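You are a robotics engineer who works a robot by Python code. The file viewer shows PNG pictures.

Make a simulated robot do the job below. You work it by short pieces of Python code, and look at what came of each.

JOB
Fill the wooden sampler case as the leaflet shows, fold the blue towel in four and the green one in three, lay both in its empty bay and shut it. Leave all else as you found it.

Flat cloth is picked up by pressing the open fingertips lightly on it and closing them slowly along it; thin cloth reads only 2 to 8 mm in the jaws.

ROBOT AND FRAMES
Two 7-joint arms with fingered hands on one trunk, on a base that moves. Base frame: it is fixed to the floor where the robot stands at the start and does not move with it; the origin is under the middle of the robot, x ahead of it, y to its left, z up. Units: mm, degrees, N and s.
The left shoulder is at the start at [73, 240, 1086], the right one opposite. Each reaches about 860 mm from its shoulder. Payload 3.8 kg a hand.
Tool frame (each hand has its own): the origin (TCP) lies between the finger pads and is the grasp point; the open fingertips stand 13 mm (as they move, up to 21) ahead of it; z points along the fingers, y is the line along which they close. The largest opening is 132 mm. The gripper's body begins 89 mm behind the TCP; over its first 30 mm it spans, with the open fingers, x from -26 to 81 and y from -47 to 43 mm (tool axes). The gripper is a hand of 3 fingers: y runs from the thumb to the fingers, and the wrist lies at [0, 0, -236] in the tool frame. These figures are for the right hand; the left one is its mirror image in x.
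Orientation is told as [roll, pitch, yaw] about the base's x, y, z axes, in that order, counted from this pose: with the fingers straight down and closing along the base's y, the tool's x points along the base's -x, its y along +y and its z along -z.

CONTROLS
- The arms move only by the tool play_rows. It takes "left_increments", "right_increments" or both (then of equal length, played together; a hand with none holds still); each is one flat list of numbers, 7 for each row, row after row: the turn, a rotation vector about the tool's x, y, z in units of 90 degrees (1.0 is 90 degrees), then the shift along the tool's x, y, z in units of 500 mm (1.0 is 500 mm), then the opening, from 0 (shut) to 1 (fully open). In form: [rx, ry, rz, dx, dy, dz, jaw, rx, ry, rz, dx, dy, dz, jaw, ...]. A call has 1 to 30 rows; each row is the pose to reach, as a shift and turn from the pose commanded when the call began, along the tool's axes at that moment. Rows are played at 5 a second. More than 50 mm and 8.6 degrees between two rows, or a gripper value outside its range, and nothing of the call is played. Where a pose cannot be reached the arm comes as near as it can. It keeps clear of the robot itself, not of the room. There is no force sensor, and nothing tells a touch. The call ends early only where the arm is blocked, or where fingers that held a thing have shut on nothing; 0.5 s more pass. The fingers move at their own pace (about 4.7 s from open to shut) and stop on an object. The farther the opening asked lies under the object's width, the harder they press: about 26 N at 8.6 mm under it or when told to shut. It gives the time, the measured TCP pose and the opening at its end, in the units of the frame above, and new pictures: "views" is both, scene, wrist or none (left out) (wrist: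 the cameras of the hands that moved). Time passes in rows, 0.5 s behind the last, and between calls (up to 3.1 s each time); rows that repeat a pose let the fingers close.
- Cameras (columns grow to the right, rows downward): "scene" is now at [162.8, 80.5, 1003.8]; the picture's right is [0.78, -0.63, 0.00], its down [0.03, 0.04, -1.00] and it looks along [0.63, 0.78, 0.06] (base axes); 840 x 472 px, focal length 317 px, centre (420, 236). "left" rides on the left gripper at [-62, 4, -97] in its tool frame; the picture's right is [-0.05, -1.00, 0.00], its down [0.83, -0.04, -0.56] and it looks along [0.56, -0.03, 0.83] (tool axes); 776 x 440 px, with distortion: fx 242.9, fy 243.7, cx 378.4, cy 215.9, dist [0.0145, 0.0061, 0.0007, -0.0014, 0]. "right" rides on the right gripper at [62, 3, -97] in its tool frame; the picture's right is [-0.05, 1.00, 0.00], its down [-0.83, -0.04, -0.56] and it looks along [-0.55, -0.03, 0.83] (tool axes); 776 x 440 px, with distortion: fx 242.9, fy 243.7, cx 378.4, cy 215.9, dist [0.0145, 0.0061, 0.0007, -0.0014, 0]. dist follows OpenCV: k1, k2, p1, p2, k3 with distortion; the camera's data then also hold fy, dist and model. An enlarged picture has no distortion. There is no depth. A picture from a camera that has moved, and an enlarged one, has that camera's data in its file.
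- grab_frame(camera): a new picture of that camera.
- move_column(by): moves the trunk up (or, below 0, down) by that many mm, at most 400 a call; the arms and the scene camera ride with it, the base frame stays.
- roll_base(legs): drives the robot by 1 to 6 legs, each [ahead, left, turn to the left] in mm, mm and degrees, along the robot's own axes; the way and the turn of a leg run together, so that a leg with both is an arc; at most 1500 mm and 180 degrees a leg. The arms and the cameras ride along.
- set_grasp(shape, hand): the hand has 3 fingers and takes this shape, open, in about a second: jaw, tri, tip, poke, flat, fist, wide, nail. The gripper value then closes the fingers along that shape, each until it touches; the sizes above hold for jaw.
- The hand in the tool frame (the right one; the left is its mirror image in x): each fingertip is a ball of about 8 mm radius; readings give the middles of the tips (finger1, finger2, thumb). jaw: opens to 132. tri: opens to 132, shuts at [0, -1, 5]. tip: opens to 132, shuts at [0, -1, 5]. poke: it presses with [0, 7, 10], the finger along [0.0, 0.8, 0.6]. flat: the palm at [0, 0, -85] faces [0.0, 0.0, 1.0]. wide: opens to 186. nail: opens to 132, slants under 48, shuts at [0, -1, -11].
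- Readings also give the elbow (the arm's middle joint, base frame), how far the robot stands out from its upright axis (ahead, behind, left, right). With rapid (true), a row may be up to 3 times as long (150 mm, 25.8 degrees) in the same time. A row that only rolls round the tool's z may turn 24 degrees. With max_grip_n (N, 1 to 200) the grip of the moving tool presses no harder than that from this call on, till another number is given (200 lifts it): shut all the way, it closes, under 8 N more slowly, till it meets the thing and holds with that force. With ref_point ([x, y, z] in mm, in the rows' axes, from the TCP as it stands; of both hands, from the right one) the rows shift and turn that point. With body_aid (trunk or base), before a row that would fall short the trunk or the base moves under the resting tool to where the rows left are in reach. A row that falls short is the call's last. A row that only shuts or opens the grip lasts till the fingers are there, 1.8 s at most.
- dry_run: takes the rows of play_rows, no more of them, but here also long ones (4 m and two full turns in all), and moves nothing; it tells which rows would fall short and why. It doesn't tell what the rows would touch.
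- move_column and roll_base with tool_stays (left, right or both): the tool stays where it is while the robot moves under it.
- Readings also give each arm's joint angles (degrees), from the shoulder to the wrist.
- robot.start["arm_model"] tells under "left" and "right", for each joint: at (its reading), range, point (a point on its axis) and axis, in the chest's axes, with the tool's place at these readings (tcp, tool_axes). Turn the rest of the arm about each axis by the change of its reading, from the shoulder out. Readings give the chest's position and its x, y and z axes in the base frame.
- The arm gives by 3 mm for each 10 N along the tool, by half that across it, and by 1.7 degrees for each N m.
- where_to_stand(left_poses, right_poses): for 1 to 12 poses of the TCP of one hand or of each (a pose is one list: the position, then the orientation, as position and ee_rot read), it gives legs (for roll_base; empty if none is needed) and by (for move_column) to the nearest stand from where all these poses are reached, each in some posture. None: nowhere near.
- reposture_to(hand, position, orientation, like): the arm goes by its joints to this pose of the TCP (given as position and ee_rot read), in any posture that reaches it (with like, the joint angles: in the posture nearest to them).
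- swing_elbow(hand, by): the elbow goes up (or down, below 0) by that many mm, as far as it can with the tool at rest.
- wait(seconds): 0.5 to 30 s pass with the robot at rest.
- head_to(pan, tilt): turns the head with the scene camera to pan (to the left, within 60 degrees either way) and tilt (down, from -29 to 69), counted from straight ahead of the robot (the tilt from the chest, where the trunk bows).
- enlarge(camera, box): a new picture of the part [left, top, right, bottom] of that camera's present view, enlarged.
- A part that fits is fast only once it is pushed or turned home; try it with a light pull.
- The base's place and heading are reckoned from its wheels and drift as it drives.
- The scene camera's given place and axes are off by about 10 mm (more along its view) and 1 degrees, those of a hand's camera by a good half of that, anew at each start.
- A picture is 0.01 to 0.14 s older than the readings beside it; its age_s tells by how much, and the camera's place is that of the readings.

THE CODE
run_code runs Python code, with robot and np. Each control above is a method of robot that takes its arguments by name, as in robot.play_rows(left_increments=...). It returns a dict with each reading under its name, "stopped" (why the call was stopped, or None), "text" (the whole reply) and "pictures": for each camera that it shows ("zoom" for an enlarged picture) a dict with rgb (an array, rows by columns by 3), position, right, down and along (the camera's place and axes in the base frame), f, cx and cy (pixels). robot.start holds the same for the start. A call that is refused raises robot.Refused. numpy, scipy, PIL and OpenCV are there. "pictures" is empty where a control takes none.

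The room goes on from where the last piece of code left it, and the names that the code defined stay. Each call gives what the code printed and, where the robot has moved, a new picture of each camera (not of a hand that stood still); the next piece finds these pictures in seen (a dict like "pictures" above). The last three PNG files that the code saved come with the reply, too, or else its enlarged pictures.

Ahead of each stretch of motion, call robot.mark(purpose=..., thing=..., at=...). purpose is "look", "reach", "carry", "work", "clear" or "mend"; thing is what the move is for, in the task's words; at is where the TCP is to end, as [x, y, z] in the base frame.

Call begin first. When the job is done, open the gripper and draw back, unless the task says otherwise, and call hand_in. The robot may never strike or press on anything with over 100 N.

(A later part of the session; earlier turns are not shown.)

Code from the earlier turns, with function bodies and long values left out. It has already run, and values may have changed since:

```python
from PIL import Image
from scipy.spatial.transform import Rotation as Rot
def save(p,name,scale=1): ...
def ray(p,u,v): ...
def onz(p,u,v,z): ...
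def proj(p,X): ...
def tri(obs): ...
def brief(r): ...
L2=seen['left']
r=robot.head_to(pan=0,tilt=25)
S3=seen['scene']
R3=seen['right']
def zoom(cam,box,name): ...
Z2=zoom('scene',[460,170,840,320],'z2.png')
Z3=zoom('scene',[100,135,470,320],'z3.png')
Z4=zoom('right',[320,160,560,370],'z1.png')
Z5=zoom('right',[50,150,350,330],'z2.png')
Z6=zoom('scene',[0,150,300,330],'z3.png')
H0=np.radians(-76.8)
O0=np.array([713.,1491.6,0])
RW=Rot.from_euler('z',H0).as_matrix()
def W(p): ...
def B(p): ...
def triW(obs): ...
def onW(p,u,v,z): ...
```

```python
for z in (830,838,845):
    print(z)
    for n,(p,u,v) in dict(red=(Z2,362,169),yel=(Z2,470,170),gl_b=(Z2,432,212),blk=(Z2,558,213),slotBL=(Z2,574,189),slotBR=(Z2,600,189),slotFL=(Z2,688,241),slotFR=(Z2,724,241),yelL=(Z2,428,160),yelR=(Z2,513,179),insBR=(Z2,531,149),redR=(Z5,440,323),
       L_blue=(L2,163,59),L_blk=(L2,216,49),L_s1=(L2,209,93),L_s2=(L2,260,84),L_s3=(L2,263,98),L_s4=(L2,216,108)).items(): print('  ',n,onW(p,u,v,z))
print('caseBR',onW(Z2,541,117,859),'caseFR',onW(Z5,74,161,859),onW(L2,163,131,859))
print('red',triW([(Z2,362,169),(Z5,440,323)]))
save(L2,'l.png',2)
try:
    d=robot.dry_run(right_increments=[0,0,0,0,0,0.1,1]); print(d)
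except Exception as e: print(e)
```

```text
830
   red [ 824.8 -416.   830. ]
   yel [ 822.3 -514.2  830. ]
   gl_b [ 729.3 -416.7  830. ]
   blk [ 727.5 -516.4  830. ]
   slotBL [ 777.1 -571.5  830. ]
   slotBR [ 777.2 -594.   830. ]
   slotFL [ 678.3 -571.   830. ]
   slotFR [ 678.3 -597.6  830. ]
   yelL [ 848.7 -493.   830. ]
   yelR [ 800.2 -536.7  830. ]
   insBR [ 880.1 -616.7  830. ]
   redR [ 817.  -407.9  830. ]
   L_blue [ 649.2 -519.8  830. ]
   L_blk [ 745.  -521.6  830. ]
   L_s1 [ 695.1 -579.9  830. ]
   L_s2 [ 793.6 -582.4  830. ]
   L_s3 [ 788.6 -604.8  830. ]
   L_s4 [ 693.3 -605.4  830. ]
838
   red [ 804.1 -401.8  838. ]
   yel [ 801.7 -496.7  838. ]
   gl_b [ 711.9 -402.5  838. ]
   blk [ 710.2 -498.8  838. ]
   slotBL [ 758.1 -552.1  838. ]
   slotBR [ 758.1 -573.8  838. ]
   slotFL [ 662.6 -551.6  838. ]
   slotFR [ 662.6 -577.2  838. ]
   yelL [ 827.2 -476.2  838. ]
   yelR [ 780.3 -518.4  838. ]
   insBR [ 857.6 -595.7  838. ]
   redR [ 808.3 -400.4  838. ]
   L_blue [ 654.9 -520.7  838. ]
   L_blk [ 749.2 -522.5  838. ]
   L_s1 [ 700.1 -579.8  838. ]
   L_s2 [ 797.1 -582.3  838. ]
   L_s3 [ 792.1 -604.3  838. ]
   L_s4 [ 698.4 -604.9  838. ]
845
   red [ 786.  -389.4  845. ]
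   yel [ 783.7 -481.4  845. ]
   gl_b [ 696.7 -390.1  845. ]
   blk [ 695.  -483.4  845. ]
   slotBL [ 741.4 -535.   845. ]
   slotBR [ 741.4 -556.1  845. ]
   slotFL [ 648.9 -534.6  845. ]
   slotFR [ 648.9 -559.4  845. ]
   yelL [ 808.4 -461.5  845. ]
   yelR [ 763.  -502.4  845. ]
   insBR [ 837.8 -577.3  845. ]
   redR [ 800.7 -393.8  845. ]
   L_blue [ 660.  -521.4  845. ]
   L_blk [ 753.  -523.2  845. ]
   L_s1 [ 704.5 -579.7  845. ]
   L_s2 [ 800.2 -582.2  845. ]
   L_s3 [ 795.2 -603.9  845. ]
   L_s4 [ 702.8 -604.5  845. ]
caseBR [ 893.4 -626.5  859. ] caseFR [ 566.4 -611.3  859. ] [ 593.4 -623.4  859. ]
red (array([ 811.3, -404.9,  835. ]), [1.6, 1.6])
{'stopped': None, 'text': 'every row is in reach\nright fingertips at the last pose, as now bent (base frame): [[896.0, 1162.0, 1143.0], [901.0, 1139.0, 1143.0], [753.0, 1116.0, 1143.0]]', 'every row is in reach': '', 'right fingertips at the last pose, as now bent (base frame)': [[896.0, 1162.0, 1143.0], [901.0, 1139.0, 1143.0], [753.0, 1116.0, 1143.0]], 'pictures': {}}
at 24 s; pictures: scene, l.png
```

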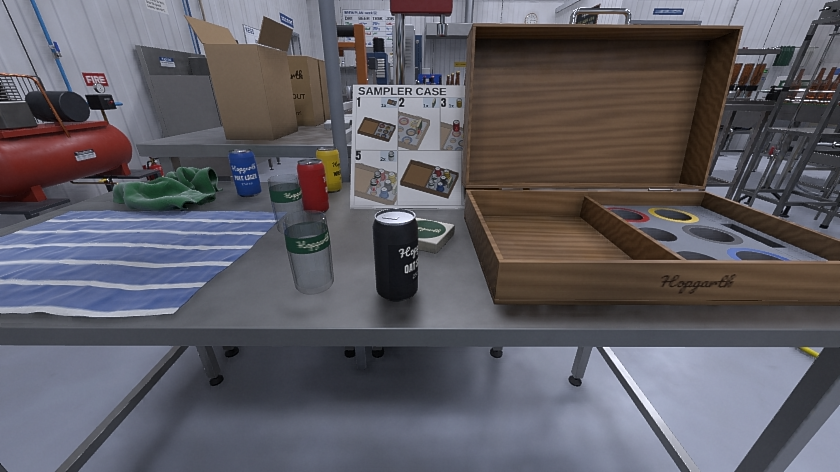

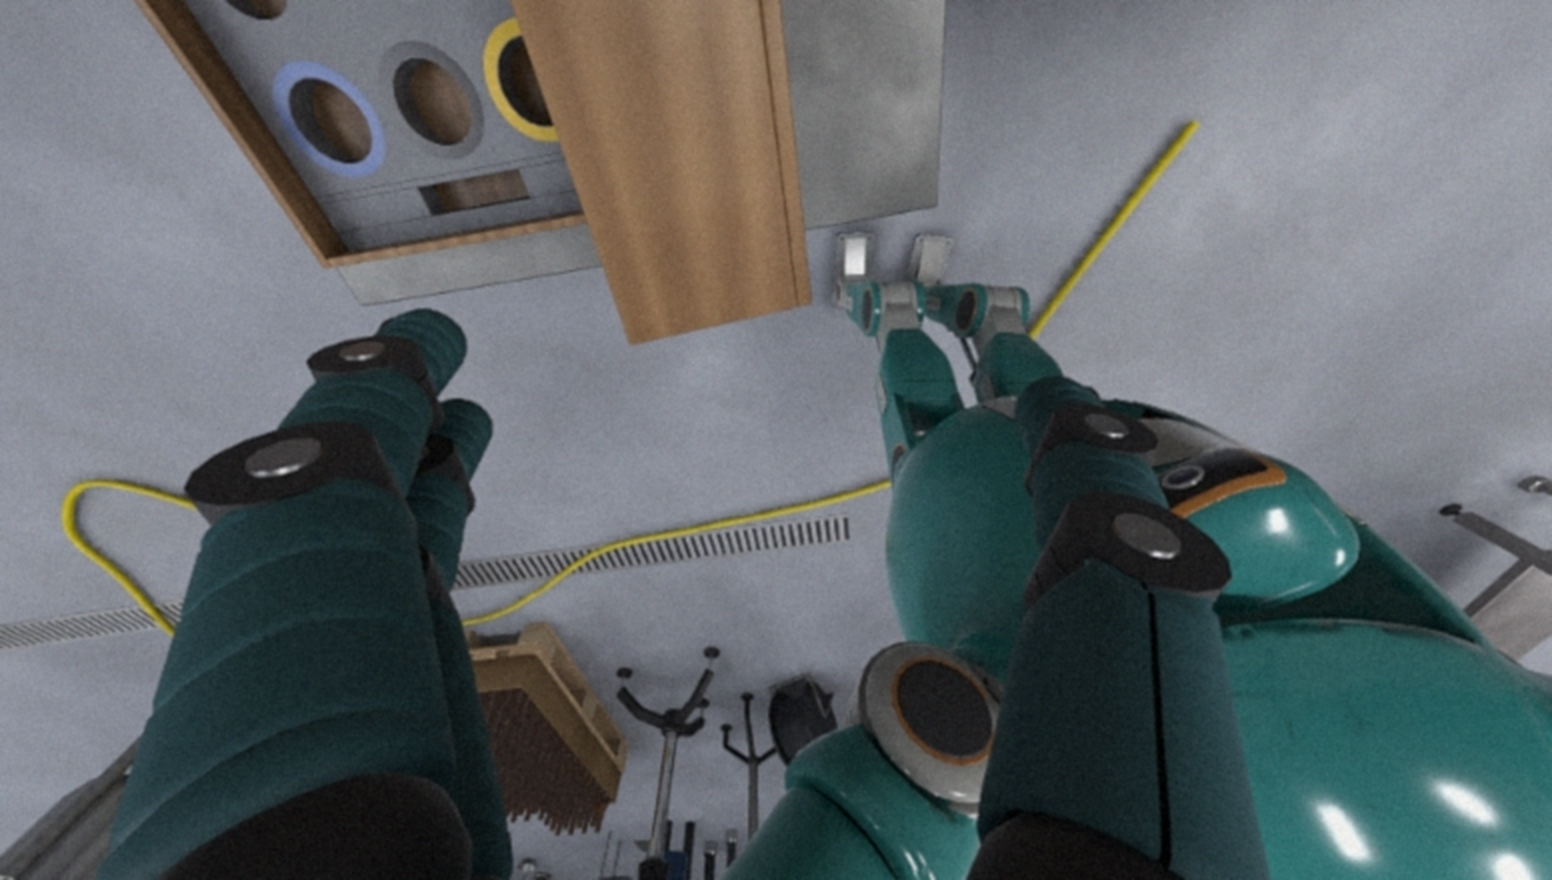

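```python
from scipy.optimize import least_squares
from scipy.spatial.transform import Slerp
AM=robot.start['arm_model']
R0=np.diag([-1.,1,-1])
ST={}
def upd(r):
    for k,v in r.items():
        if k not in('pictures','text'): ST[k]=v
    return r
upd(r)
def e2R(e): return Rot.from_euler('xyz',e,degrees=True).as_matrix()@R0
def R2e(R): return Rot.from_matrix(R@R0).as_euler('xyz',degrees=True)
def pose(h): return W(ST[h+'_position']), RW.T@e2R(ST[h+'_ee_rot'])
def baseW():
    x,y,hd=ST['robot x, y, heading']; p=W([x,y,0]); return np.array([p[0],p[1],hd-np.degrees(H0)])
def chestW(): return W(ST['chest position']), RW.T@np.array(ST['chest axes']).T
def fk(h,q,pts=False):
    m=AM[h]; R=np.eye(3); t=np.zeros(3); P=[]
    for i in range(7):
        a=np.array(m['axis'][i]); a/=np.linalg.norm(a); p=np.array(m['point'][i])
        P.append(R@p+t)
        Ri=Rot.from_rotvec(a*np.radians(q[i]-m['at'][i])).as_matrix()
        t=t+R@(p-Ri@p); R=R@Ri
    out=(R@np.array(m['tcp'])+t, R@np.array(m['tool_axes']).T)
    return out+(np.array(P),) if pts else out
cp,cR=chestW()
for h in('left','right'):
    p,R=fk(h,ST[h+'_joint angles']); print(h,cp+cR@p,pose(h)[0],np.degrees(Rot.from_matrix((cR@R).T@pose(h)[1]).as_rotvec()))
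def chest_at(bx,by,hd=0,z=1180.6):
    bow=np.interp(z,[1093.7,1180.6],[24.65,8.2]); x=np.interp(z,[1093.7,1180.6],[35.8,-12])
    Rz=Rot.from_euler('z',hd,degrees=True).as_matrix()
    return np.array([bx,by,0])+Rz@np.array([x,0,z]), Rz@Rot.from_euler('y',bow,degrees=True).as_matrix()
def ik(h,p,R,ch=None,q0=None,wq=0.02):
    cp,cR=ch if ch is not None else chestW()
    pl=cR.T@(np.array(p)-cp); Rl=cR.T@R
    rg=np.array(AM[h]['range']); q0=np.array(ST[h+'_joint angles'] if q0 is None else q0,float); q0=np.clip(q0,rg[:,0]+1,rg[:,1]-1)
    mid=rg.mean(1); half=(rg[:,1]-rg[:,0])/2
    def f(q):
        a,b=fk(h,q); return np.r_[a-pl,300*Rot.from_matrix(b@Rl.T).as_rotvec(),wq*(q-q0),2*((q-mid)/half)**6]
    s=least_squares(f,q0,bounds=(rg[:,0],rg[:,1]))
    e=f(s.x); _,_,P=fk(h,s.x,True)
    return s.x,round(float(np.linalg.norm(e[:6])),1),cp+cR@P[3]
def ori(h,az,tilt,cam='top',spin=0):
    """fingers lean toward azimuth az (deg, in W) by tilt from straight down; cam on the 'top' (leading) side or 'under'"""
    a=np.radians(az);t=np.radians(tilt)
    f=np.array([np.cos(a),np.sin(a),0]); up=np.array([0,0,1.])
    z=np.sin(t)*f-np.cos(t)*up; c=np.cos(t)*f+np.sin(t)*up
    if cam!='top': c=-c
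    x=c if h=='right' else -c
    R=np.c_[x,np.cross(z,x),z]
    return R@Rot.from_euler('z',spin,degrees=True).as_matrix()
for zc in(1180,1094):
  for by in(0,100,200):
    for t in (-15,-20):
        print(zc,by,t,*ik('right',[790,15,820],ori('right',63,t),chest_at(260,by,0,zc)))
  for by in(-250,-350,-450):
    print('ins',zc,by,*ik('right',[725,-582,877],ori('right',90,70),chest_at(260,by,0,zc)))
def Bpose(p,R): return [float(x) for x in np.r_[B(p),R2e(RW@R)]]
print(robot.where_to_stand(right_poses=[Bpose([790,15,820],ori('right',63,-20))])['text'])
print(robot.where_to_stand(left_poses=[Bpose([1082,248,895],ori('left',0,40))])['text'])
```

```text
left [ 322.3  373.  1239.7] [ 322.6  372.8 1240. ] [ 0. -0. -0.]
right [ 374.    28.7 1197.6] [ 374.1   28.2 1197.2] [0.  0.1 0.1]
1180 0 -15 [ 91.7  -7.1 -81.7  11.9  85.1 -89.4  64.3] 2.8 [ 564.8  -80.7 1118.8]
1180 0 -20 [ 92.3  -8.4 -85.8  11.1  87.2 -91.8  64.9] 16.6 [ 560.8  -74.3 1118. ]
1180 100 -15 [ 86.9  20.  -83.6  51.6  85.2 -89.2  76.7] 0.0 [ 608.2 -128.3 1128.1]
1180 100 -20 [ 88.7  14.3 -87.2  42.1  87.3 -92.1  73.1] 0.0 [ 605.4  -94.9 1127.8]
1180 200 -15 [ 82.6  35.1 -82.   64.3  82.9 -88.4  73.9] 0.0 [ 599.  -116.5 1131.8]
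1180 200 -20 [ 85.1  30.9 -86.5  58.4  85.  -90.6  72.7] 0.0 [ 605.2  -90.8 1135.6]
ins 1180 -250 [ 38.4  55.1 -23.8  50.4 130.8 -95.3 -14.2] 0.0 [ 445.1 -727.7 1030.3]
ins 1180 -350 [ 32.8  49.6 -19.3  70.5 124.  -82.6  -1.5] 0.0 [ 428.5 -813.6  995.5]
ins 1180 -450 [ 34.   43.9 -24.2  81.2 118.1 -70.9   7.7] 0.0 [ 438.4 -887.5  975.2]
1094 0 -15 [115.4  20.  -87.1  59.8  97.1 -94.3  90.6] 0.0 [ 661.4 -180.1 1099.9]
1094 0 -20 [117.6  14.9 -92.   51.3 101.1 -97.1  86.8] 0.0 [ 654.8 -150.2 1102.3]
1094 100 -15 [111.6  37.3 -86.1  77.6  94.5 -93.6  90.9] 0.0 [ 662.8 -179.8 1105.1]
1094 100 -20 [114.7  33.4 -91.5  72.1  98.3 -95.2  89. ] 0.0 [ 665.2 -154.2 1113.8]
1094 200 -15 [106.9  52.1 -83.7  87.3  91.3 -93.6  85.4] 0.0 [ 639.3 -163.5 1105.4]
1094 200 -20 [110.6  48.6 -89.6  83.2  94.1 -95.   84.8] 0.0 [ 647.7 -140.9 1115.7]
ins 1094 -250 [ 35.5  64.2   2.1  77.1 131.2 -94.1   4.2] 0.0 [ 428.8 -765.4  944.6]
ins 1094 -350 [ 36.   54.6   3.2  93.3 121.3 -85.1  17.4] 0.0 [ 433.3 -835.9  900.3]
ins 1094 -450 [ 40.4  48.5  -5.1 103.2 112.7 -74.5  27.5] 0.0 [ 455.4 -906.2  878.3]
legs: [[300.0, 150.0, 0.0]]
by: -100.0
legs: [[375.0, 0.0, 0.0]]
by: -100.0
at 24 s; pictures: scene
```

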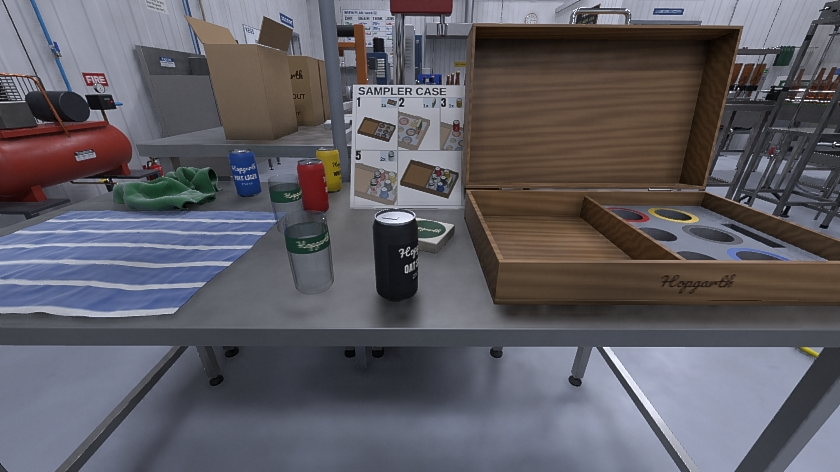

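```python
def mark(purpose,thing,at): robot.mark(purpose=purpose,thing=thing,at=[float(round(x)) for x in B(at)])
def show(r=None):
    if r is not None and r.get('stopped'): print('STOPPED:',r['stopped'])
    for h in('left','right'):
        p,R=pose(h); print(h,p,'z',np.round(R[:,2],2).tolist(),'y',np.round(R[:,1],2).tolist(),'w',ST[h+'_gripper_width'],'q',[round(x) for x in ST[h+'_joint angles']],'elb',W(ST[h+'_elbow']))
    print('base',baseW(),'chest',chestW()[0],'t',ST['time'])
def drive(X,Y,hd=0,**kw):
    b=baseW(); d=Rot.from_euler('z',-b[2],degrees=True).apply([X-b[0],Y-b[1],0])
    turn=hd-b[2]
    if abs(turn)<1.5: turn=0
    if turn:
        th=np.radians(turn); V=np.array([[np.sin(th),-(1-np.cos(th))],[1-np.cos(th),np.sin(th)]])/th
        d[:2]=np.linalg.solve(V,d[:2])
    r=upd(robot.roll_base(legs=[[float(d[0]),float(d[1]),float(turn)]],**kw)); CMD.clear(); return r
CMD={}
mark('reach','the pack of coasters',[790,15,820])
r=drive(285,100); show(r)
```

```text
left [ 602.6  474.9 1240.5] z [0.0, 0.0, -1.0] y [-0.0, 1.0, -0.0] w 132.0 q [10, 134, 19, 99, -43, 98, -68] elb [ 325.5  566.6 1411.1]
right [ 656.3  130.7 1197.8] z [0.0, 0.01, -1.0] y [-0.01, 1.0, 0.01] w 132.0 q [112, 30, -52, 88, 107, -113, -2] elb [ 622.2 -139.9 1306. ]
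base [285.5 101.4   0.5] chest [ 271.   100.7 1180.9] t 27.0
at 27 s; pictures: scene, right, left
```

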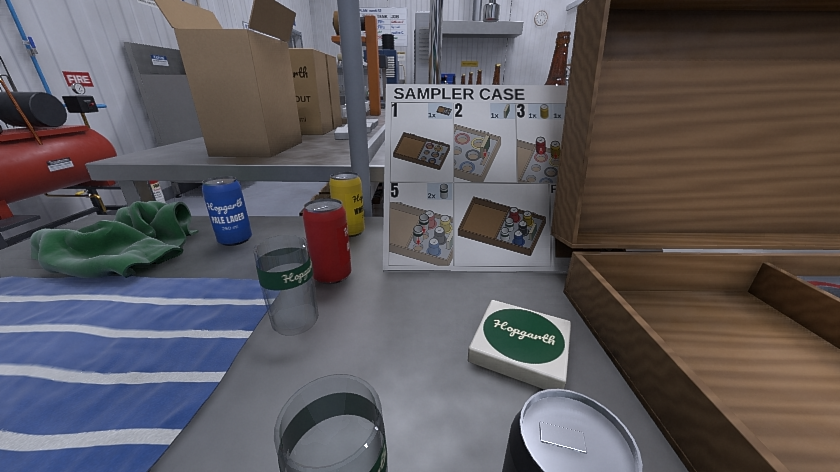

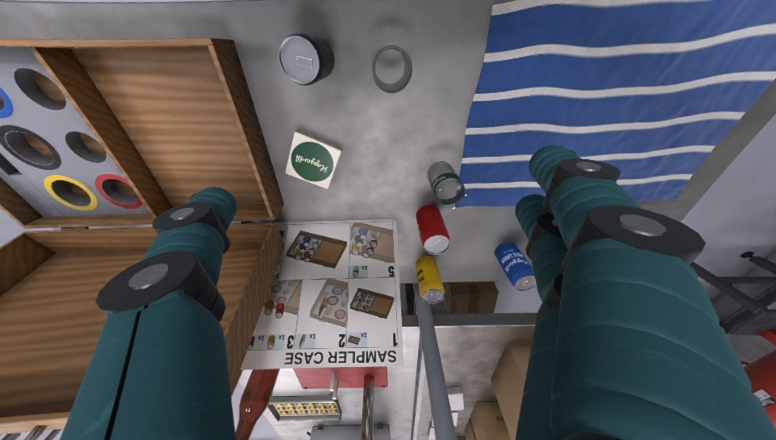

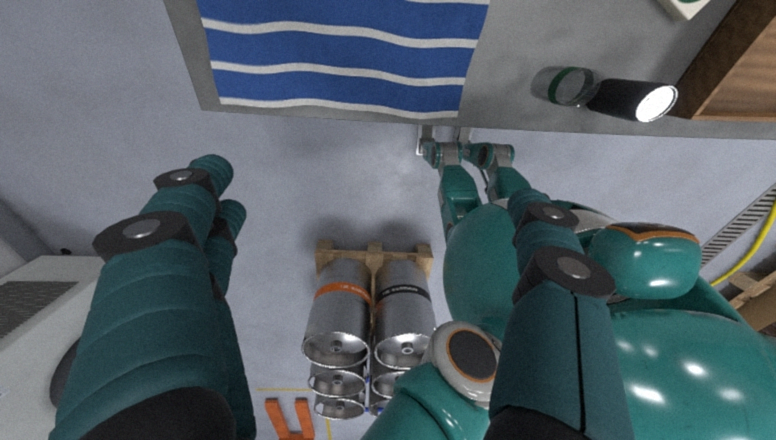

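```python
S4=seen['scene']; L4=seen['left']; R4=seen['right']
Z1=zoom('scene',[440,80,640,280],'z1.png')
Z2=zoom('scene',[440,285,620,400],'z2.png')
Z3=zoom('right',[250,120,380,200],'z3.png')
```

```text
at 27 s; pictures: z1.png, z2.png, z3.png
```

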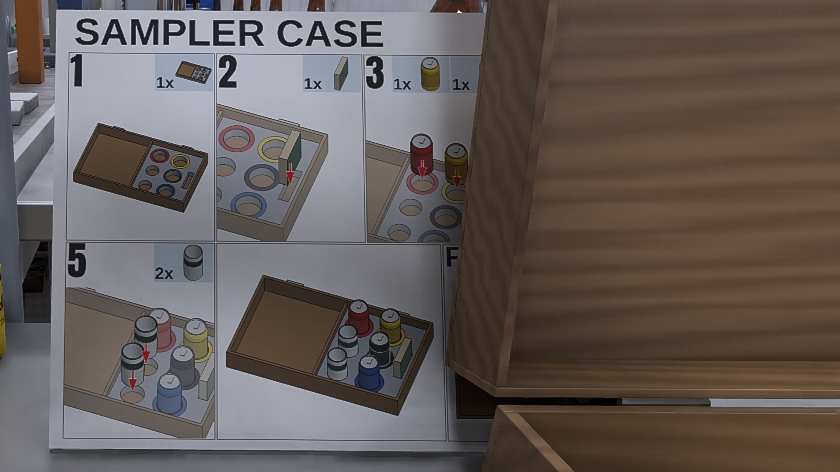

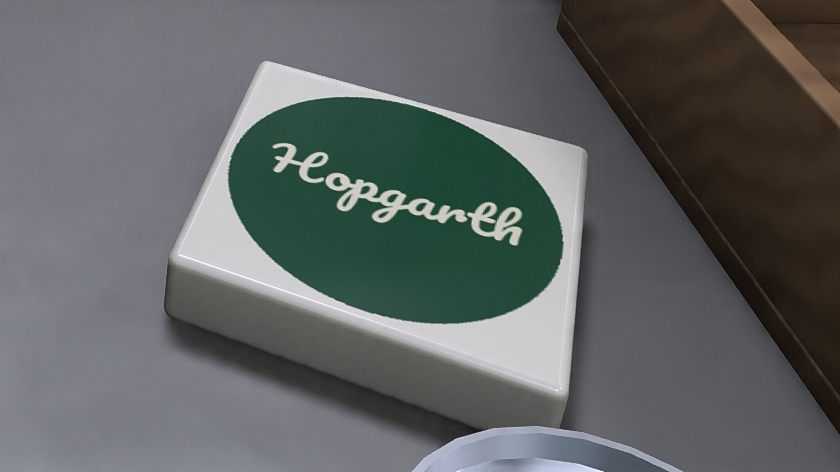

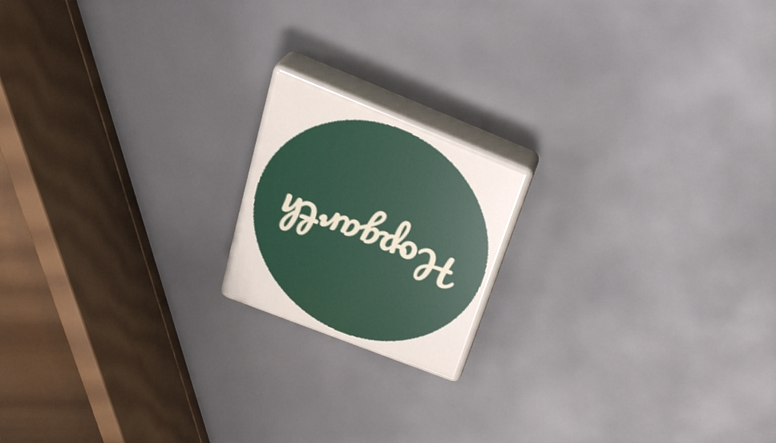

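```python
c=[triW([(Z2,170,257),(Z3,535,171)]),triW([(Z2,263,61),(Z3,458,382)]),triW([(Z2,589,150),(Z3,221,294)]),triW([(Z2,568,396),(Z3,275,65)])]
for x in c: print(x)
print('bottom',triW([(Z2,165,316),(Z3,540,155)]))
for z in(814,818):
  for nm,pp,uv in(('R',Z3,[(535,171),(458,382),(221,294),(275,65)]),('S',Z2,[(170,257),(263,61),(589,150),(568,396)])):
    q=np.array([onW(pp,u,v,z) for u,v in uv]); e=np.roll(q,-1,0)-q
    print(z,nm,q.mean(0),np.linalg.norm(e,axis=1),np.degrees(np.arctan2(e[:,1],e[:,0])))
print('black',triW([(S4,579,437),(R4,300,59)]),triW([(R4,300,59),(L4,657,102)]))
print('red',triW([(S4,324,206),(R4,437,243)]),'yel',triW([(S4,345,177),(R4,433,296)]),'blue',triW([(S4,221,181),(R4,527,283)]))
print('gl1',triW([(S4,330,423),(R4,392,69)]),'gl2',triW([(S4,281,248),(R4,450,190)]))
print('caseFL',onW(R4,211,39,859),'BL',triW([(S4,573,254),(R4,274,220)]))
```

```text
(array([756.1,  54.1, 814.5]), [2.4, 2.4])
(array([839.7,  13. , 815.1]), [2.0, 2.0])
(array([796.6, -71. , 816.4]), [2.5, 2.5])
(array([713.4, -30.9, 815.2]), [2.6, 2.6])
bottom (array([757.6,  53.5, 792.2]), [2.2, 2.2])
814 R [777.3  -6.8 814. ] [93.9 94.2 93.2 94.9] [ -26.4 -116.6  154.    63.8]
814 S [777.9 -11.9 814. ] [94.1 95.7 94.6 95.9] [ -25.8 -116.1  154.3   63.6]
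818 R [775.8  -5.6 818. ] [93.1 93.4 92.5 94.2] [ -26.4 -116.6  154.    63.8]
818 S [773.5 -10.1 818. ] [92.6 94.1 93.1 94.4] [ -25.8 -116.1  154.3   63.6]
black (array([597.4,  30.7, 914.4]), [3.6, 3.6]) (array([609.9,  28.9, 900.8]), [11.2, 11.2])
red (array([922.8, 241.2, 914.5]), [0.4, 0.4]) yel (array([1092.1,  247.9,  912.6]), [0.8, 0.8]) blue (array([1053.7,  461.4,  914.8]), [0.9, 0.9])
gl1 (array([616.1, 154.4, 894.8]), [0.8, 0.8]) gl2 (array([805.1, 255.5, 908.1]), [0.3, 0.3])
caseFL [ 571.9 -100.1  859. ] BL (array([ 886. , -104.3,  858.4]), [1.4, 1.4])
at 27 s; pictures: none, as the robot has not moved
```

```python
JAW={'left':1.0,'right':1.0}
def cmd(h): return CMD[h] if h in CMD else pose(h)
def dense(h,wps,blend):
    p0,Rr=cmd(h); P=[np.array(p0,float)];Rs=[Rr];J=[JAW[h]];V=[]
    for w in wps:
        P.append(np.array(w[0],float) if w[0] is not None else P[-1]); Rs.append(w[1] if len(w)>1 and w[1] is not None else Rs[-1])
        J.append(w[2]/132. if len(w)>2 and w[2] is not None else J[-1]); V.append(w[3] if len(w)>3 else 40)
    return np.array(P),Rs,np.array(J),V
def plan(left=None,right=None,blend=1.5,rot=7.8,ease=2.0,hold=0):
    hs={h:dense(h,w,blend) for h,w in(('left',left),('right',right)) if w}
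    n=len(next(iter(hs.values()))[0])-1
    T=np.zeros(n)
    for h,(P,Rs,J,V) in hs.items():
        assert len(P)-1==n
        for i in range(n):
            T[i]=max(T[i],np.linalg.norm(P[i+1]-P[i])/V[i],np.degrees(Rot.from_matrix(Rs[i].T@Rs[i+1]).magnitude())/rot,0.3)
    K=np.r_[0,np.cumsum(T)]; tot=K[-1]
    e=min(ease,tot); N=int(np.ceil(tot+e)); 
    tt=np.linspace(0,tot+e,N+1)[1:]
    def s_of(t):
        if e==0: return t
        if t<e: return t*t/(2*e)
        if t>tot: return tot-(tot+e-t)**2/(2*e)
        return t-e/2
    ss=np.clip([s_of(t) for t in tt],0,tot); out={}
    for h,(P,Rs,J,V) in hs.items():
        sl=Slerp(K,Rot.from_matrix(np.array(Rs))); L=[]
        for s in ss:
            b=min(blend,s,tot-s); xs=np.clip(np.linspace(s-b,s+b,9),0,tot)
            p=np.array([np.interp(xs,K,P[:,k]).mean() for k in range(3)])
            L.append((p,sl(xs).mean().as_matrix(),float(np.clip(np.interp(s,K,J),0,1))))
        out[h]=L+[L[-1]]*hold
    return out
def rows(h,L):
    p0,Rr=cmd(h); o=[]
    for p,R,j in L:
        o+=list(Rot.from_matrix(Rr.T@R).as_rotvec()/(np.pi/2))+list(Rr.T@(p-p0)/500)+[j]
    return [float(x) for x in o]
def dry(pl):
    n=len(next(iter(pl.values()))); idx=list(range(n)) if n<=30 else sorted(set(np.linspace(0,n-1,30).round().astype(int)))
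    t=robot.dry_run(**{h+'_increments':rows(h,[L[i] for i in idx]) for h,L in pl.items()})['text']
    print(n,'rows:',' / '.join(l for l in t.split('\n') if 'fingertips at the last' not in l)); return t.startswith('every row is in reach')
def play(pl,check=True,**kw):
    if check and not dry(pl): print('NOT PLAYED'); return None
    n=len(next(iter(pl.values()))); k=int(np.ceil(n/30)); cuts=np.linspace(0,n,k+1).round().astype(int)
    for a,b in zip(cuts[:-1],cuts[1:]):
        r=upd(robot.play_rows(**{h+'_increments':rows(h,L[a:b]) for h,L in pl.items()},**kw))
        bad=bool(r.get('stopped')) or 'short' in r['text']
        for h,L in pl.items():
            JAW[h]=L[b-1][2]
            if bad: CMD.pop(h,None)
            else: CMD[h]=(L[b-1][0],L[b-1][1])
        if bad: print(r['text']); break
    return r
def go(left=None,right=None,check=True,blend=1.5,rot=7.8,ease=2.0,hold=0,**kw):
    r=play(plan(left,right,blend,rot,ease,hold),check,**kw)
    if r is not None: show(r)
    return r
def grip(n=1,left=None,right=None,**kw):
    pl={h:[(cmd(h)[0],cmd(h)[1],w/132.)]*n for h,w in(('left',left),('right',right)) if w is not None}
    r=play(pl,False,**kw); print({h:(ST[h+'_gripper_width'],ST[h+'_fingertips']) for h in pl}); return r
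u=np.array([np.cos(np.radians(63.8)),np.sin(np.radians(63.8)),0])
Rg=ori('right',63.8,-20); pg=np.array([776,-8,818.])+30*u
pre=pg-55*Rg[:,2]
mark('reach','the pack of coasters',pg)
r=go(right=[(pg-150*Rg[:,2]+np.array([-25,0,10]),Rg,118),(pre,Rg,116,25)])
print(ST['right_fingertips'])
```

```text
22 rows: every row is in reach
left [ 603.3  475.2 1239.8] z [0.0, 0.0, -1.0] y [-0.0, 1.0, -0.0] w 132.0 q [10, 134, 19, 99, -43, 98, -68] elb [ 325.6  566.6 1410. ]
right [798.   35.4 868.6] z [-0.15, -0.31, -0.94] y [0.9, -0.44, 0.0] w 117.2 q [98, 18, -98, 53, 102, -90, 79] elb [ 637.  -97. 1184.]
base [285.6 101.5   0.5] chest [ 271.8  100.8 1180.7] t 31.8
[[11.6, 66.1, 5.7], [-11.4, 66.0, 5.6], [0.0, -66.7, 3.2]]
at 32 s; pictures: scene, right
```

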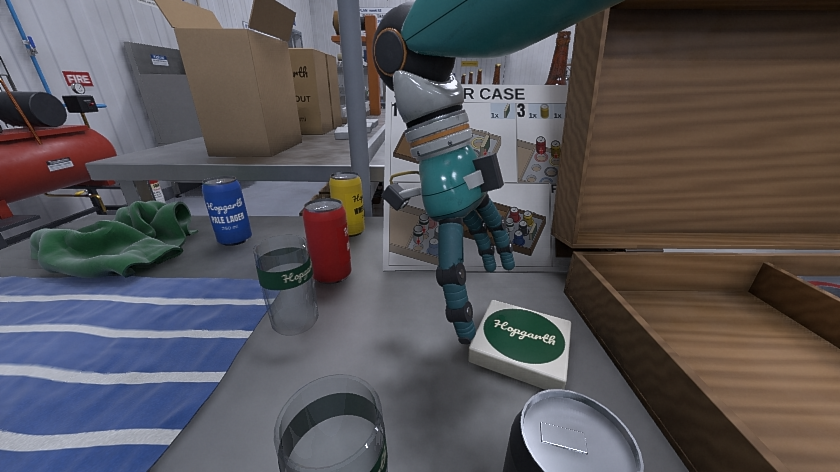

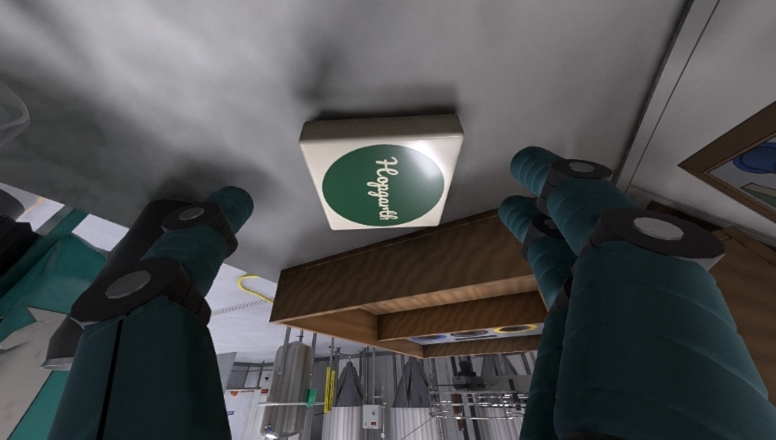

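```python
from PIL import ImageDraw
def tipsW(h):
    p,R=pose(h); return [p+R@np.array(t) for t in ST[h+'_fingertips']]
def overlay(p,pts,name,scale=2,r=None,lines=()):
    im=Image.fromarray(np.asarray(p['rgb']).astype(np.uint8)); im=im.resize((im.width*scale,im.height*scale),Image.LANCZOS); d=ImageDraw.Draw(im)
    for X in pts:
        u_,v_=(proj(p,B(X))+0.5)*scale
        d.line([u_-5,v_,u_+5,v_],fill='red');d.line([u_,v_-5,u_,v_+5],fill='red')
        if r:
            dd=B(X)-p['position']; dd/=np.linalg.norm(dd); a=np.cross(dd,[0,0,1.]);a/=np.linalg.norm(a);b=np.cross(dd,a)
            q=[tuple((proj(p,B(X)+r*(np.cos(t)*a+np.sin(t)*b))+0.5)*scale) for t in np.linspace(0,2*np.pi,40)]; d.line(q,fill='yellow')
    for ln in lines:
        d.line([tuple((proj(p,B(X))+0.5)*scale) for X in ln],fill='magenta')
    im.save(name)
R5=seen['right']; S5=seen['scene']
cc=[x[0] for x in c]
overlay(R5,tipsW('right'),'a.png',2,8,[cc+cc[:1]])
Zs=zoom('scene',[400,220,600,400],'z.png')
overlay(Zs,tipsW('right'),'b.png',1,8,[cc+cc[:1]])
Zr=zoom('right',[270,100,500,240],'z.png')
```

```text
at 32 s; pictures: a.png, b.png, z.png
```

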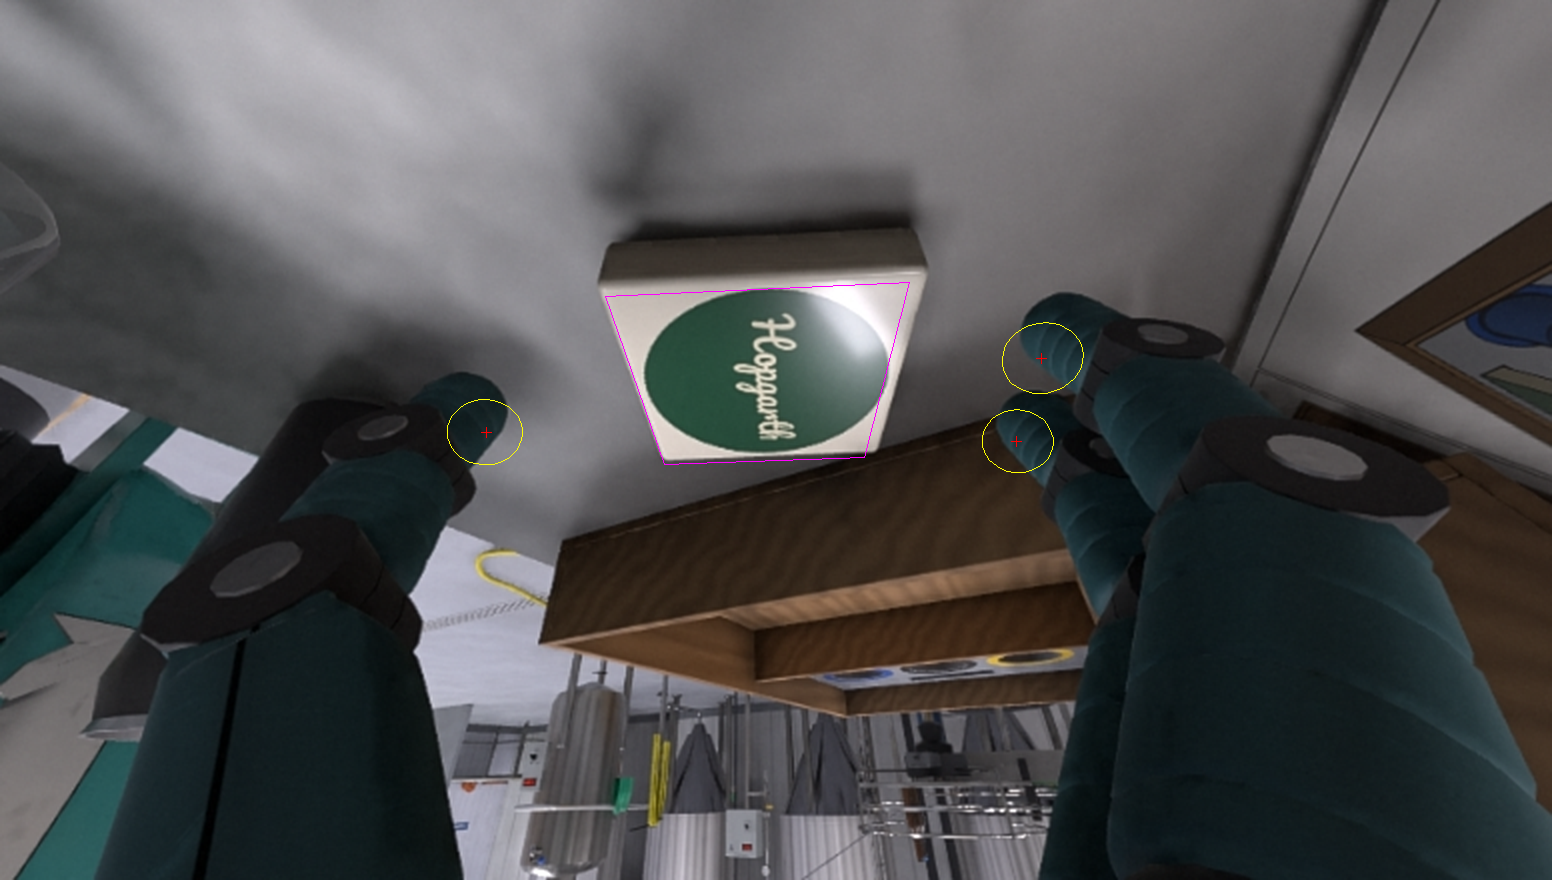

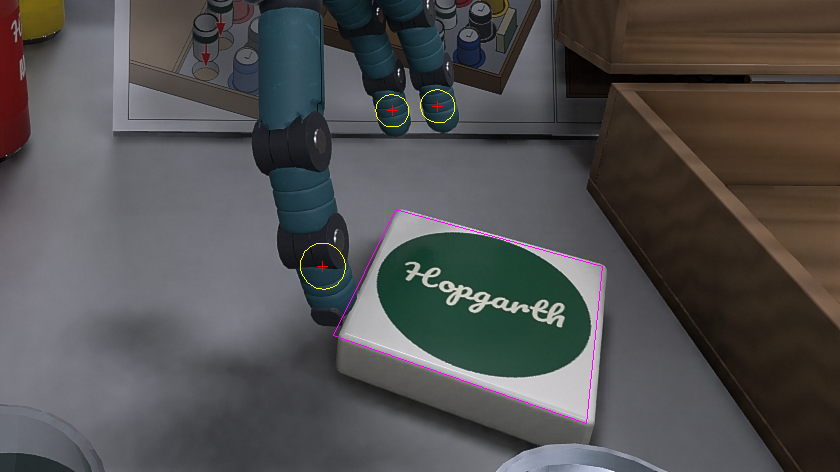

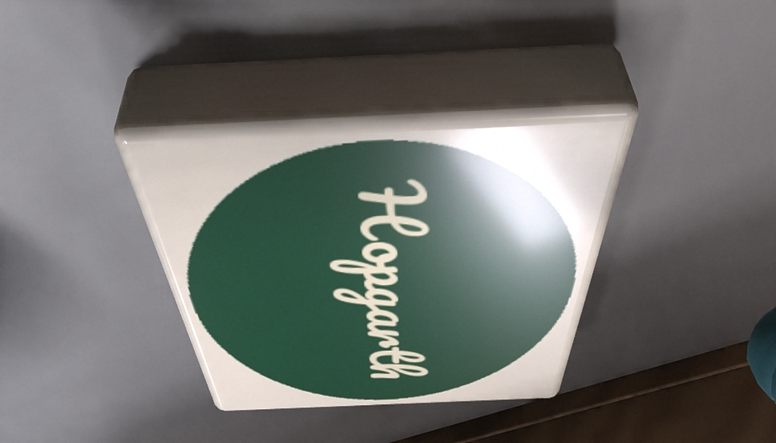

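```python
p,R=pose('right')
for n,o in dict(f1=[(R5,1063/2,328/2),(Zs,394,119)],f2=[(R5,1030/2,422/2),(Zs,442,116)],th=[(R5,467/2,408/2),(Zs,331,303)]).items():
    X,e=triW(o); print(n,X,e,'tool',R.T@(X-p))
uvr=[(114,131),(639,107),(560,398),(217,411)]
for a,b,d in zip(uvr,[(170,257),(263,61),(589,150),(568,396)],[(535,171),(458,382),(221,294),(275,65)]):
    print(triW([(Zr,*a),(Z2,*b)]),triW([(Zr,*a),(Z3,*d)]))
for z in(814,817,820):
    q=np.array([onW(Zr,u_,v_,z) for u_,v_ in uvr]); e=np.roll(q,-1,0)-q
    print(z,q.mean(0),np.linalg.norm(e,axis=1),np.degrees(np.arctan2(e[:,1],e[:,0])))
print(R5['age_s'],S5['age_s'])
Zt=zoom('scene',[420,170,540,360],'z.png')
```

```text
f1 [869.   10.9 849.9] [0.2, 0.2] tool [15.  74.6 14.4]
f2 [856.8  -9.7 859.4] [0.7, 0.7] tool [-10.7  72.7  13.7]
th [727.9  63.2 855.9] [2.2, 2.2] tool [ -1.1 -75.2  13.9]
(array([756.1,  54.5, 813.1]), [3.2, 3.2]) (array([756.3,  57.1, 812.9]), [0.8, 0.8])
(array([846.3,   9.7, 809.8]), [0.7, 0.7]) (array([844.7,  12.2, 809.4]), [2.1, 2.1])
(array([802.4, -77.3, 811.8]), [0.3, 0.3]) (array([801.2, -71.8, 813.4]), [2.9, 2.9])
(array([712.7, -32.4, 814. ]), [1.8, 1.8]) (array([714.3, -28.6, 814.8]), [0.1, 0.1])
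814 [779.9  -7.9 814. ] [ 99.5  98.3 100.2  98.3] [ -26.5 -115.9  153.5   63.7]
817 [781.4  -4.9 817. ] [97.1 95.9 97.8 95.9] [ -26.5 -115.9  153.5   63.7]
820 [782.9  -1.9 820. ] [94.7 93.6 95.3 93.6] [ -26.5 -115.9  153.5   63.7]
0.044 0.056
at 32 s; pictures: z.png
```

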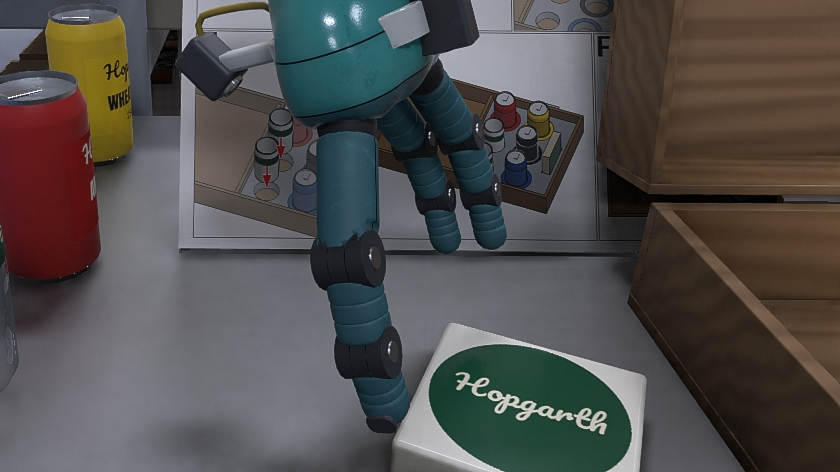

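```python
CAL={'scene':np.zeros(6),'right':np.zeros(6),'left':np.zeros(6)}
def corr(p,cam,cal=None):
    c_=CAL[cam] if cal is None else cal
    A=np.c_[p['right'],p['down'],p['along']].astype(float); U,_,Vt=np.linalg.svd(A); A=U@Vt
    q=dict(p); q['position']=np.array(p['position'],float)+A@c_[:3]
    A2=A@Rot.from_rotvec(np.radians(c_[3:])).as_matrix()
    q['right'],q['down'],q['along']=A2.T; return q
OBS=[]   # (pic,cam,stand,shot,name,u,v)
TIPO=[]  # (pic,cam,shot of the hand,toolpose,tip,u,v)
def addobs(p,cam,stand,shot,d):
    for n,(u_,v_) in d.items(): OBS.append((p,cam,stand,shot,n,u_,v_))
def addtips(p,cam,shot,h,d,tp=None,tips=None):
    tp=tp or pose(h); tips=tips or ST[h+'_fingertips']
    for i,(u_,v_) in d.items(): TIPO.append((p,cam,shot,tp,np.array(tips[i],float),u_,v_))
def camW(p):
    A=np.c_[p['right'],p['down'],p['along']].astype(float); U,_,Vt=np.linalg.svd(A); return W(p['position']),RW.T@U@Vt
def nrm(p,u_,v_):
    o,d=ray(p,u_,v_); A=np.c_[p['right'],p['down'],p['along']].astype(float); x=np.linalg.solve(A,d); return x/np.linalg.norm(x)
def bundle(ref,planes=(),verbose=True):
    names=sorted({o[4] for o in OBS}); stands=sorted({o[2] for o in OBS}-{ref}); shots=sorted(({o[3] for o in OBS}|{o[2] for o in TIPO})-{None})
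    X0=[]
    for n in names:
        ob=[(o[0],o[5],o[6]) for o in OBS if o[4]==n]; X0.append(W(tri(ob)[0]) if len(ob)>1 else onW(*ob[0],820))
    pre=[(camW(o[0]),nrm(o[0],o[5],o[6])) for o in OBS]; pret=[(camW(o[0]),nrm(o[0],o[5],o[6])) for o in TIPO]
    cams=['scene','right','left']; nS=len(stands); nH=len(shots)
    def unpack(x): return x[:18].reshape(3,6),x[18:18+3*nS].reshape(nS,3),x[18+3*nS:18+3*nS+6*nH].reshape(nH,6),x[18+3*nS+6*nH:].reshape(-1,3)
    def f(x):
        cal,sd,sh,X=unpack(x); res=[]
        Rc=[Rot.from_rotvec(np.radians(c_[3:])).as_matrix() for c_ in cal]; Rh=[Rot.from_rotvec(np.radians(s[3:])).as_matrix() for s in sh]
        for o,((t,A),m) in zip(OBS,pre):
            ci=cams.index(o[1]); P=X[names.index(o[4])]
            if o[2]!=ref:
                s=sd[stands.index(o[2])]; a=np.radians(s[2]); d=P-[750,0,0]; P=np.array([750+s[0]+d[0]*np.cos(a)-d[1]*np.sin(a),s[1]+d[0]*np.sin(a)+d[1]*np.cos(a),P[2]])
            if o[3] is not None:
                k=shots.index(o[3]); t=t+sh[k][:3]; A=Rh[k]@A
            v=(A@Rc[ci]).T@(P-t-A@cal[ci][:3]); dist=np.linalg.norm(v)
            res+=list((v/dist-m)/np.hypot(0.0015,0.6/dist))
        for o,((t,A),m) in zip(TIPO,pret):
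            ci=cams.index(o[1]); P=o[3][0]+o[3][1]@o[4]
            if o[1]=='scene': P=P+sh[shots.index(o[2])][:3]
            v=(A@Rc[ci]).T@(P-t-A@cal[ci][:3]); dist=np.linalg.norm(v)
            res+=list((v/dist-m)/np.hypot(0.0015,1.2/dist))
        for pl in planes:
            z=np.array([X[names.index(n)][2] for n in pl]); res+=list((z-z.mean())/0.7)
        res+=list(cal[0]/[6,6,12,.7,.7,.7])+list(cal[1]/[4,4,8,.4,.4,.4])+list(cal[2]/[4,4,8,.4,.4,.4])+list((sd/[15,15,1]).ravel())+list((sh/[2,2,2,.25,.25,.25]).ravel())
        return np.array(res)
    x0=np.r_[np.r_[CAL['scene'],CAL['right'],CAL['left']],np.zeros(3*nS+6*nH),np.array(X0).ravel()]
    s=least_squares(f,x0,loss='soft_l1',f_scale=2,x_scale='jac',max_nfev=25); cal,sd,sh,X=unpack(s.x)
    for i,cn in enumerate(cams): CAL[cn]=cal[i].copy()
    if verbose:
        print('cal',np.round(cal,2).tolist()); print('stands',dict(zip(stands,np.round(sd,1).tolist()))); print('shots',dict(zip(shots,np.round(sh,1).tolist())))
        rr=np.linalg.norm(f(s.x)[:3*(len(OBS)+len(TIPO))].reshape(-1,3),axis=1); print('rms',np.sqrt((rr**2).mean()),[(OBS[i][4],OBS[i][1],round(rr[i],1)) if i<len(OBS) else ('tip',TIPO[i-len(OBS)][1],round(rr[i],1)) for i in np.argsort(-rr)[:6]])
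    return dict(zip(names,X))
k4=['p0','p1','p2','p3']
addobs(Z2,'scene',1,None,dict(zip(k4,[(170,257),(263,61),(589,150),(568,396)]),pb=(165,316)))
addobs(Z3,'right',1,'r4',dict(zip(k4,[(535,171),(458,382),(221,294),(275,65)]),pb=(540,155)))
addobs(Zr,'right',1,'r5',dict(zip(k4,uvr),pb=(133,70)))
addobs(S4,'scene',1,None,dict(black=(579,437),red=(324,206),yel=(345,177),blue=(221,181),cBL=(573,254),leafBL=(383.3,270.5),leafTL=(386,85),divB=(764,262)))
addobs(R4,'right',1,'r4',dict(black=(300,59),red=(437,243),yel=(433,296),blue=(527,283),cBL=(274,220),leafBL=(396,219),leafTL=(402,367),cFL=(211,39)))
addobs(R5,'right',1,'r5',dict(cFL=(539/2,643/2)))
addobs(Z4,'right',0,'r3',dict(p0=(294,200),p1=(264,248),p2=(198,228),p3=(224,178),black=(274,148),red=(449,347),yel=(434,413),leafBL=(370,283),cFL=(138,104),cBL=(180,300)))
addobs(Z5,'right',0,'r3',dict(divB=(494,367)))
addobs(S3,'scene',0,None,dict(black=(395.3,216.5),red=(310.6,163),yel=(326.4,149.8),leafBL=(350.5,209),leafTL=(353,85),cFL=(499.6,262),cBL=(465.8,191),divB=(585.6,196.5),blue=(241,151.5)))
addtips(R5,'right','r5','right',{0:(1063/2,328/2),1:(1030/2,422/2),2:(467/2,408/2)})
addtips(Zt,'scene','r5','right',{0:(445,237),1:(490,233),2:(386,408)})
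PT=bundle(1,[k4,['black','red','yel','blue'],['cFL','cBL','divB']])
for k,v in PT.items(): print(k,v)
q=np.array([PT[k] for k in k4]); e=np.roll(q,-1,0)-q; print(q.mean(0),np.linalg.norm(e,axis=1),np.degrees(np.arctan2(e[:,1],e[:,0])))
```

```text
cal [[-6.39, -4.98, 11.34, 0.18, 1.09, -0.2], [2.24, 4.53, 8.22, -0.12, -0.65, -0.39], [0.0, -0.0, 0.0, 0.0, -0.0, -0.0]]
stands {0: [-4.2, -2.0, -0.1]}
shots {'r3': [-1.3, 0.1, -0.1, -0.2, 0.0, -0.1], 'r4': [0.0, 0.1, -1.6, -0.2, 0.1, 0.0], 'r5': [0.8, -0.9, 1.2, -0.1, -0.0, 0.2]}
rms 1.065178731661404 [('tip', 'scene', np.float64(3.2)), ('divB', 'scene', np.float64(2.9)), ('cFL', 'right', np.float64(2.6)), ('leafTL', 'right', np.float64(2.4)), ('divB', 'right', np.float64(1.6)), ('divB', 'scene', np.float64(1.6))]
black [606.3  32.3 919.1]
blue [1044.7  442.3  919.3]
cBL [ 886.  -100.8  867.8]
cFL [581.8 -98.5 868.1]
divB [ 866.8 -347.8  866.6]
leafBL [936.3 158.8 809.3]
leafTL [1081.2  157.2 1071.7]
p0 [759.9  52.9 823.5]
p1 [842.4  12.  823.4]
p2 [802.1 -70.8 823. ]
p3 [719.  -29.7 823.5]
pb [759.9  52.7 804.6]
red [921.1 233.9 919.3]
yel [1082.   238.8  919.1]
[780.8  -8.9 823.4] [92.  92.1 92.7 92.1] [ -26.3 -115.9  153.7   63.7]
at 32 s; pictures: none, as the robot has not moved
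```

```python
pg=np.array([780,-8,819.8])+28*u
r=go(right=[(pg,Rg,106,15)])
r=grip(3,right=80,max_grip_n=14)
```

```text
6 rows: every row is in reach
left [ 602.9  475.3 1239.8] z [0.0, 0.0, -1.0] y [-0.0, 1.0, -0.0] w 132.0 q [10, 134, 19, 99, -43, 98, -68] elb [ 325.6  566.6 1410. ]
right [792.1  17.5 820.5] z [-0.15, -0.31, -0.94] y [0.9, -0.44, 0.0] w 104.6 q [93, 19, -99, 54, 98, -86, 79] elb [ 636.7 -108.2 1157. ]
base [285.6 101.5   0.5] chest [ 271.1  101.1 1180.9] t 33.3
{'right': (87.8, [[12.5, 53.0, 5.3], [-11.7, 51.8, 5.4], [0.2, -51.3, 5.2]])}
at 35 s; pictures: scene, right
```

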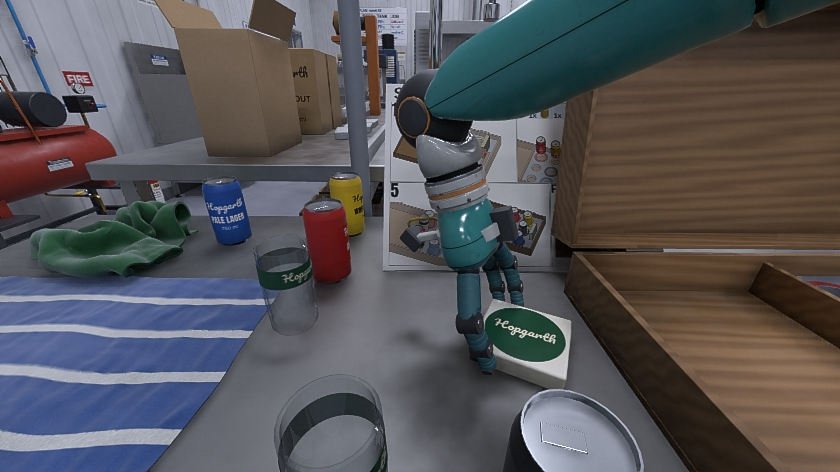

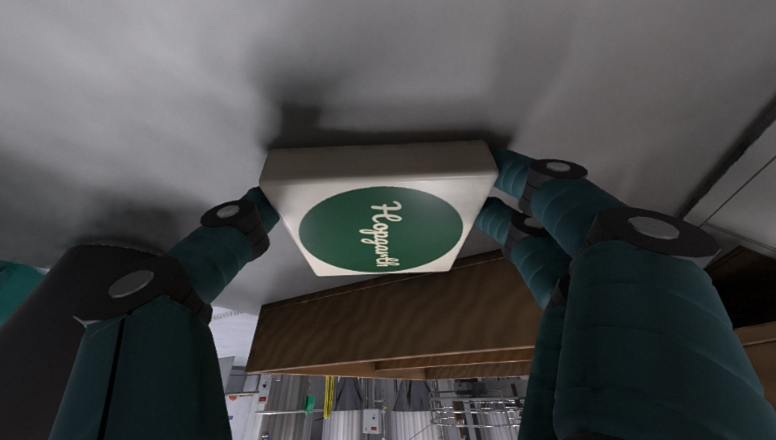

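```python
Zg=zoom('right',[230,110,530,290],'zg.png'); Tg=pose('right')
Ri=ori('right',90,70)
mark('carry','the pack of coasters',[725,-580,880])
r=go(right=[(pg+[0,0,60],Rg,None,20),([725,-100,990],Ri,None,35)])
```

```text
17 rows: every row is in reach
left [ 603.4  475.2 1239.6] z [0.0, 0.0, -1.0] y [-0.0, 1.0, -0.0] w 132.0 q [10, 134, 19, 99, -43, 98, -68] elb [ 325.6  566.6 1410. ]
right [ 725.5 -100.2  989.3] z [0.0, 0.94, -0.34] y [1.0, -0.0, 0.0] w 86.5 q [45, 76, -46, 94, 153, -62, -1] elb [ 450.1 -425.9 1127. ]
base [285.6 101.5   0.5] chest [ 272.1  100.8 1180.7] t 38.4
at 38 s; pictures: scene, right, zg.png
```

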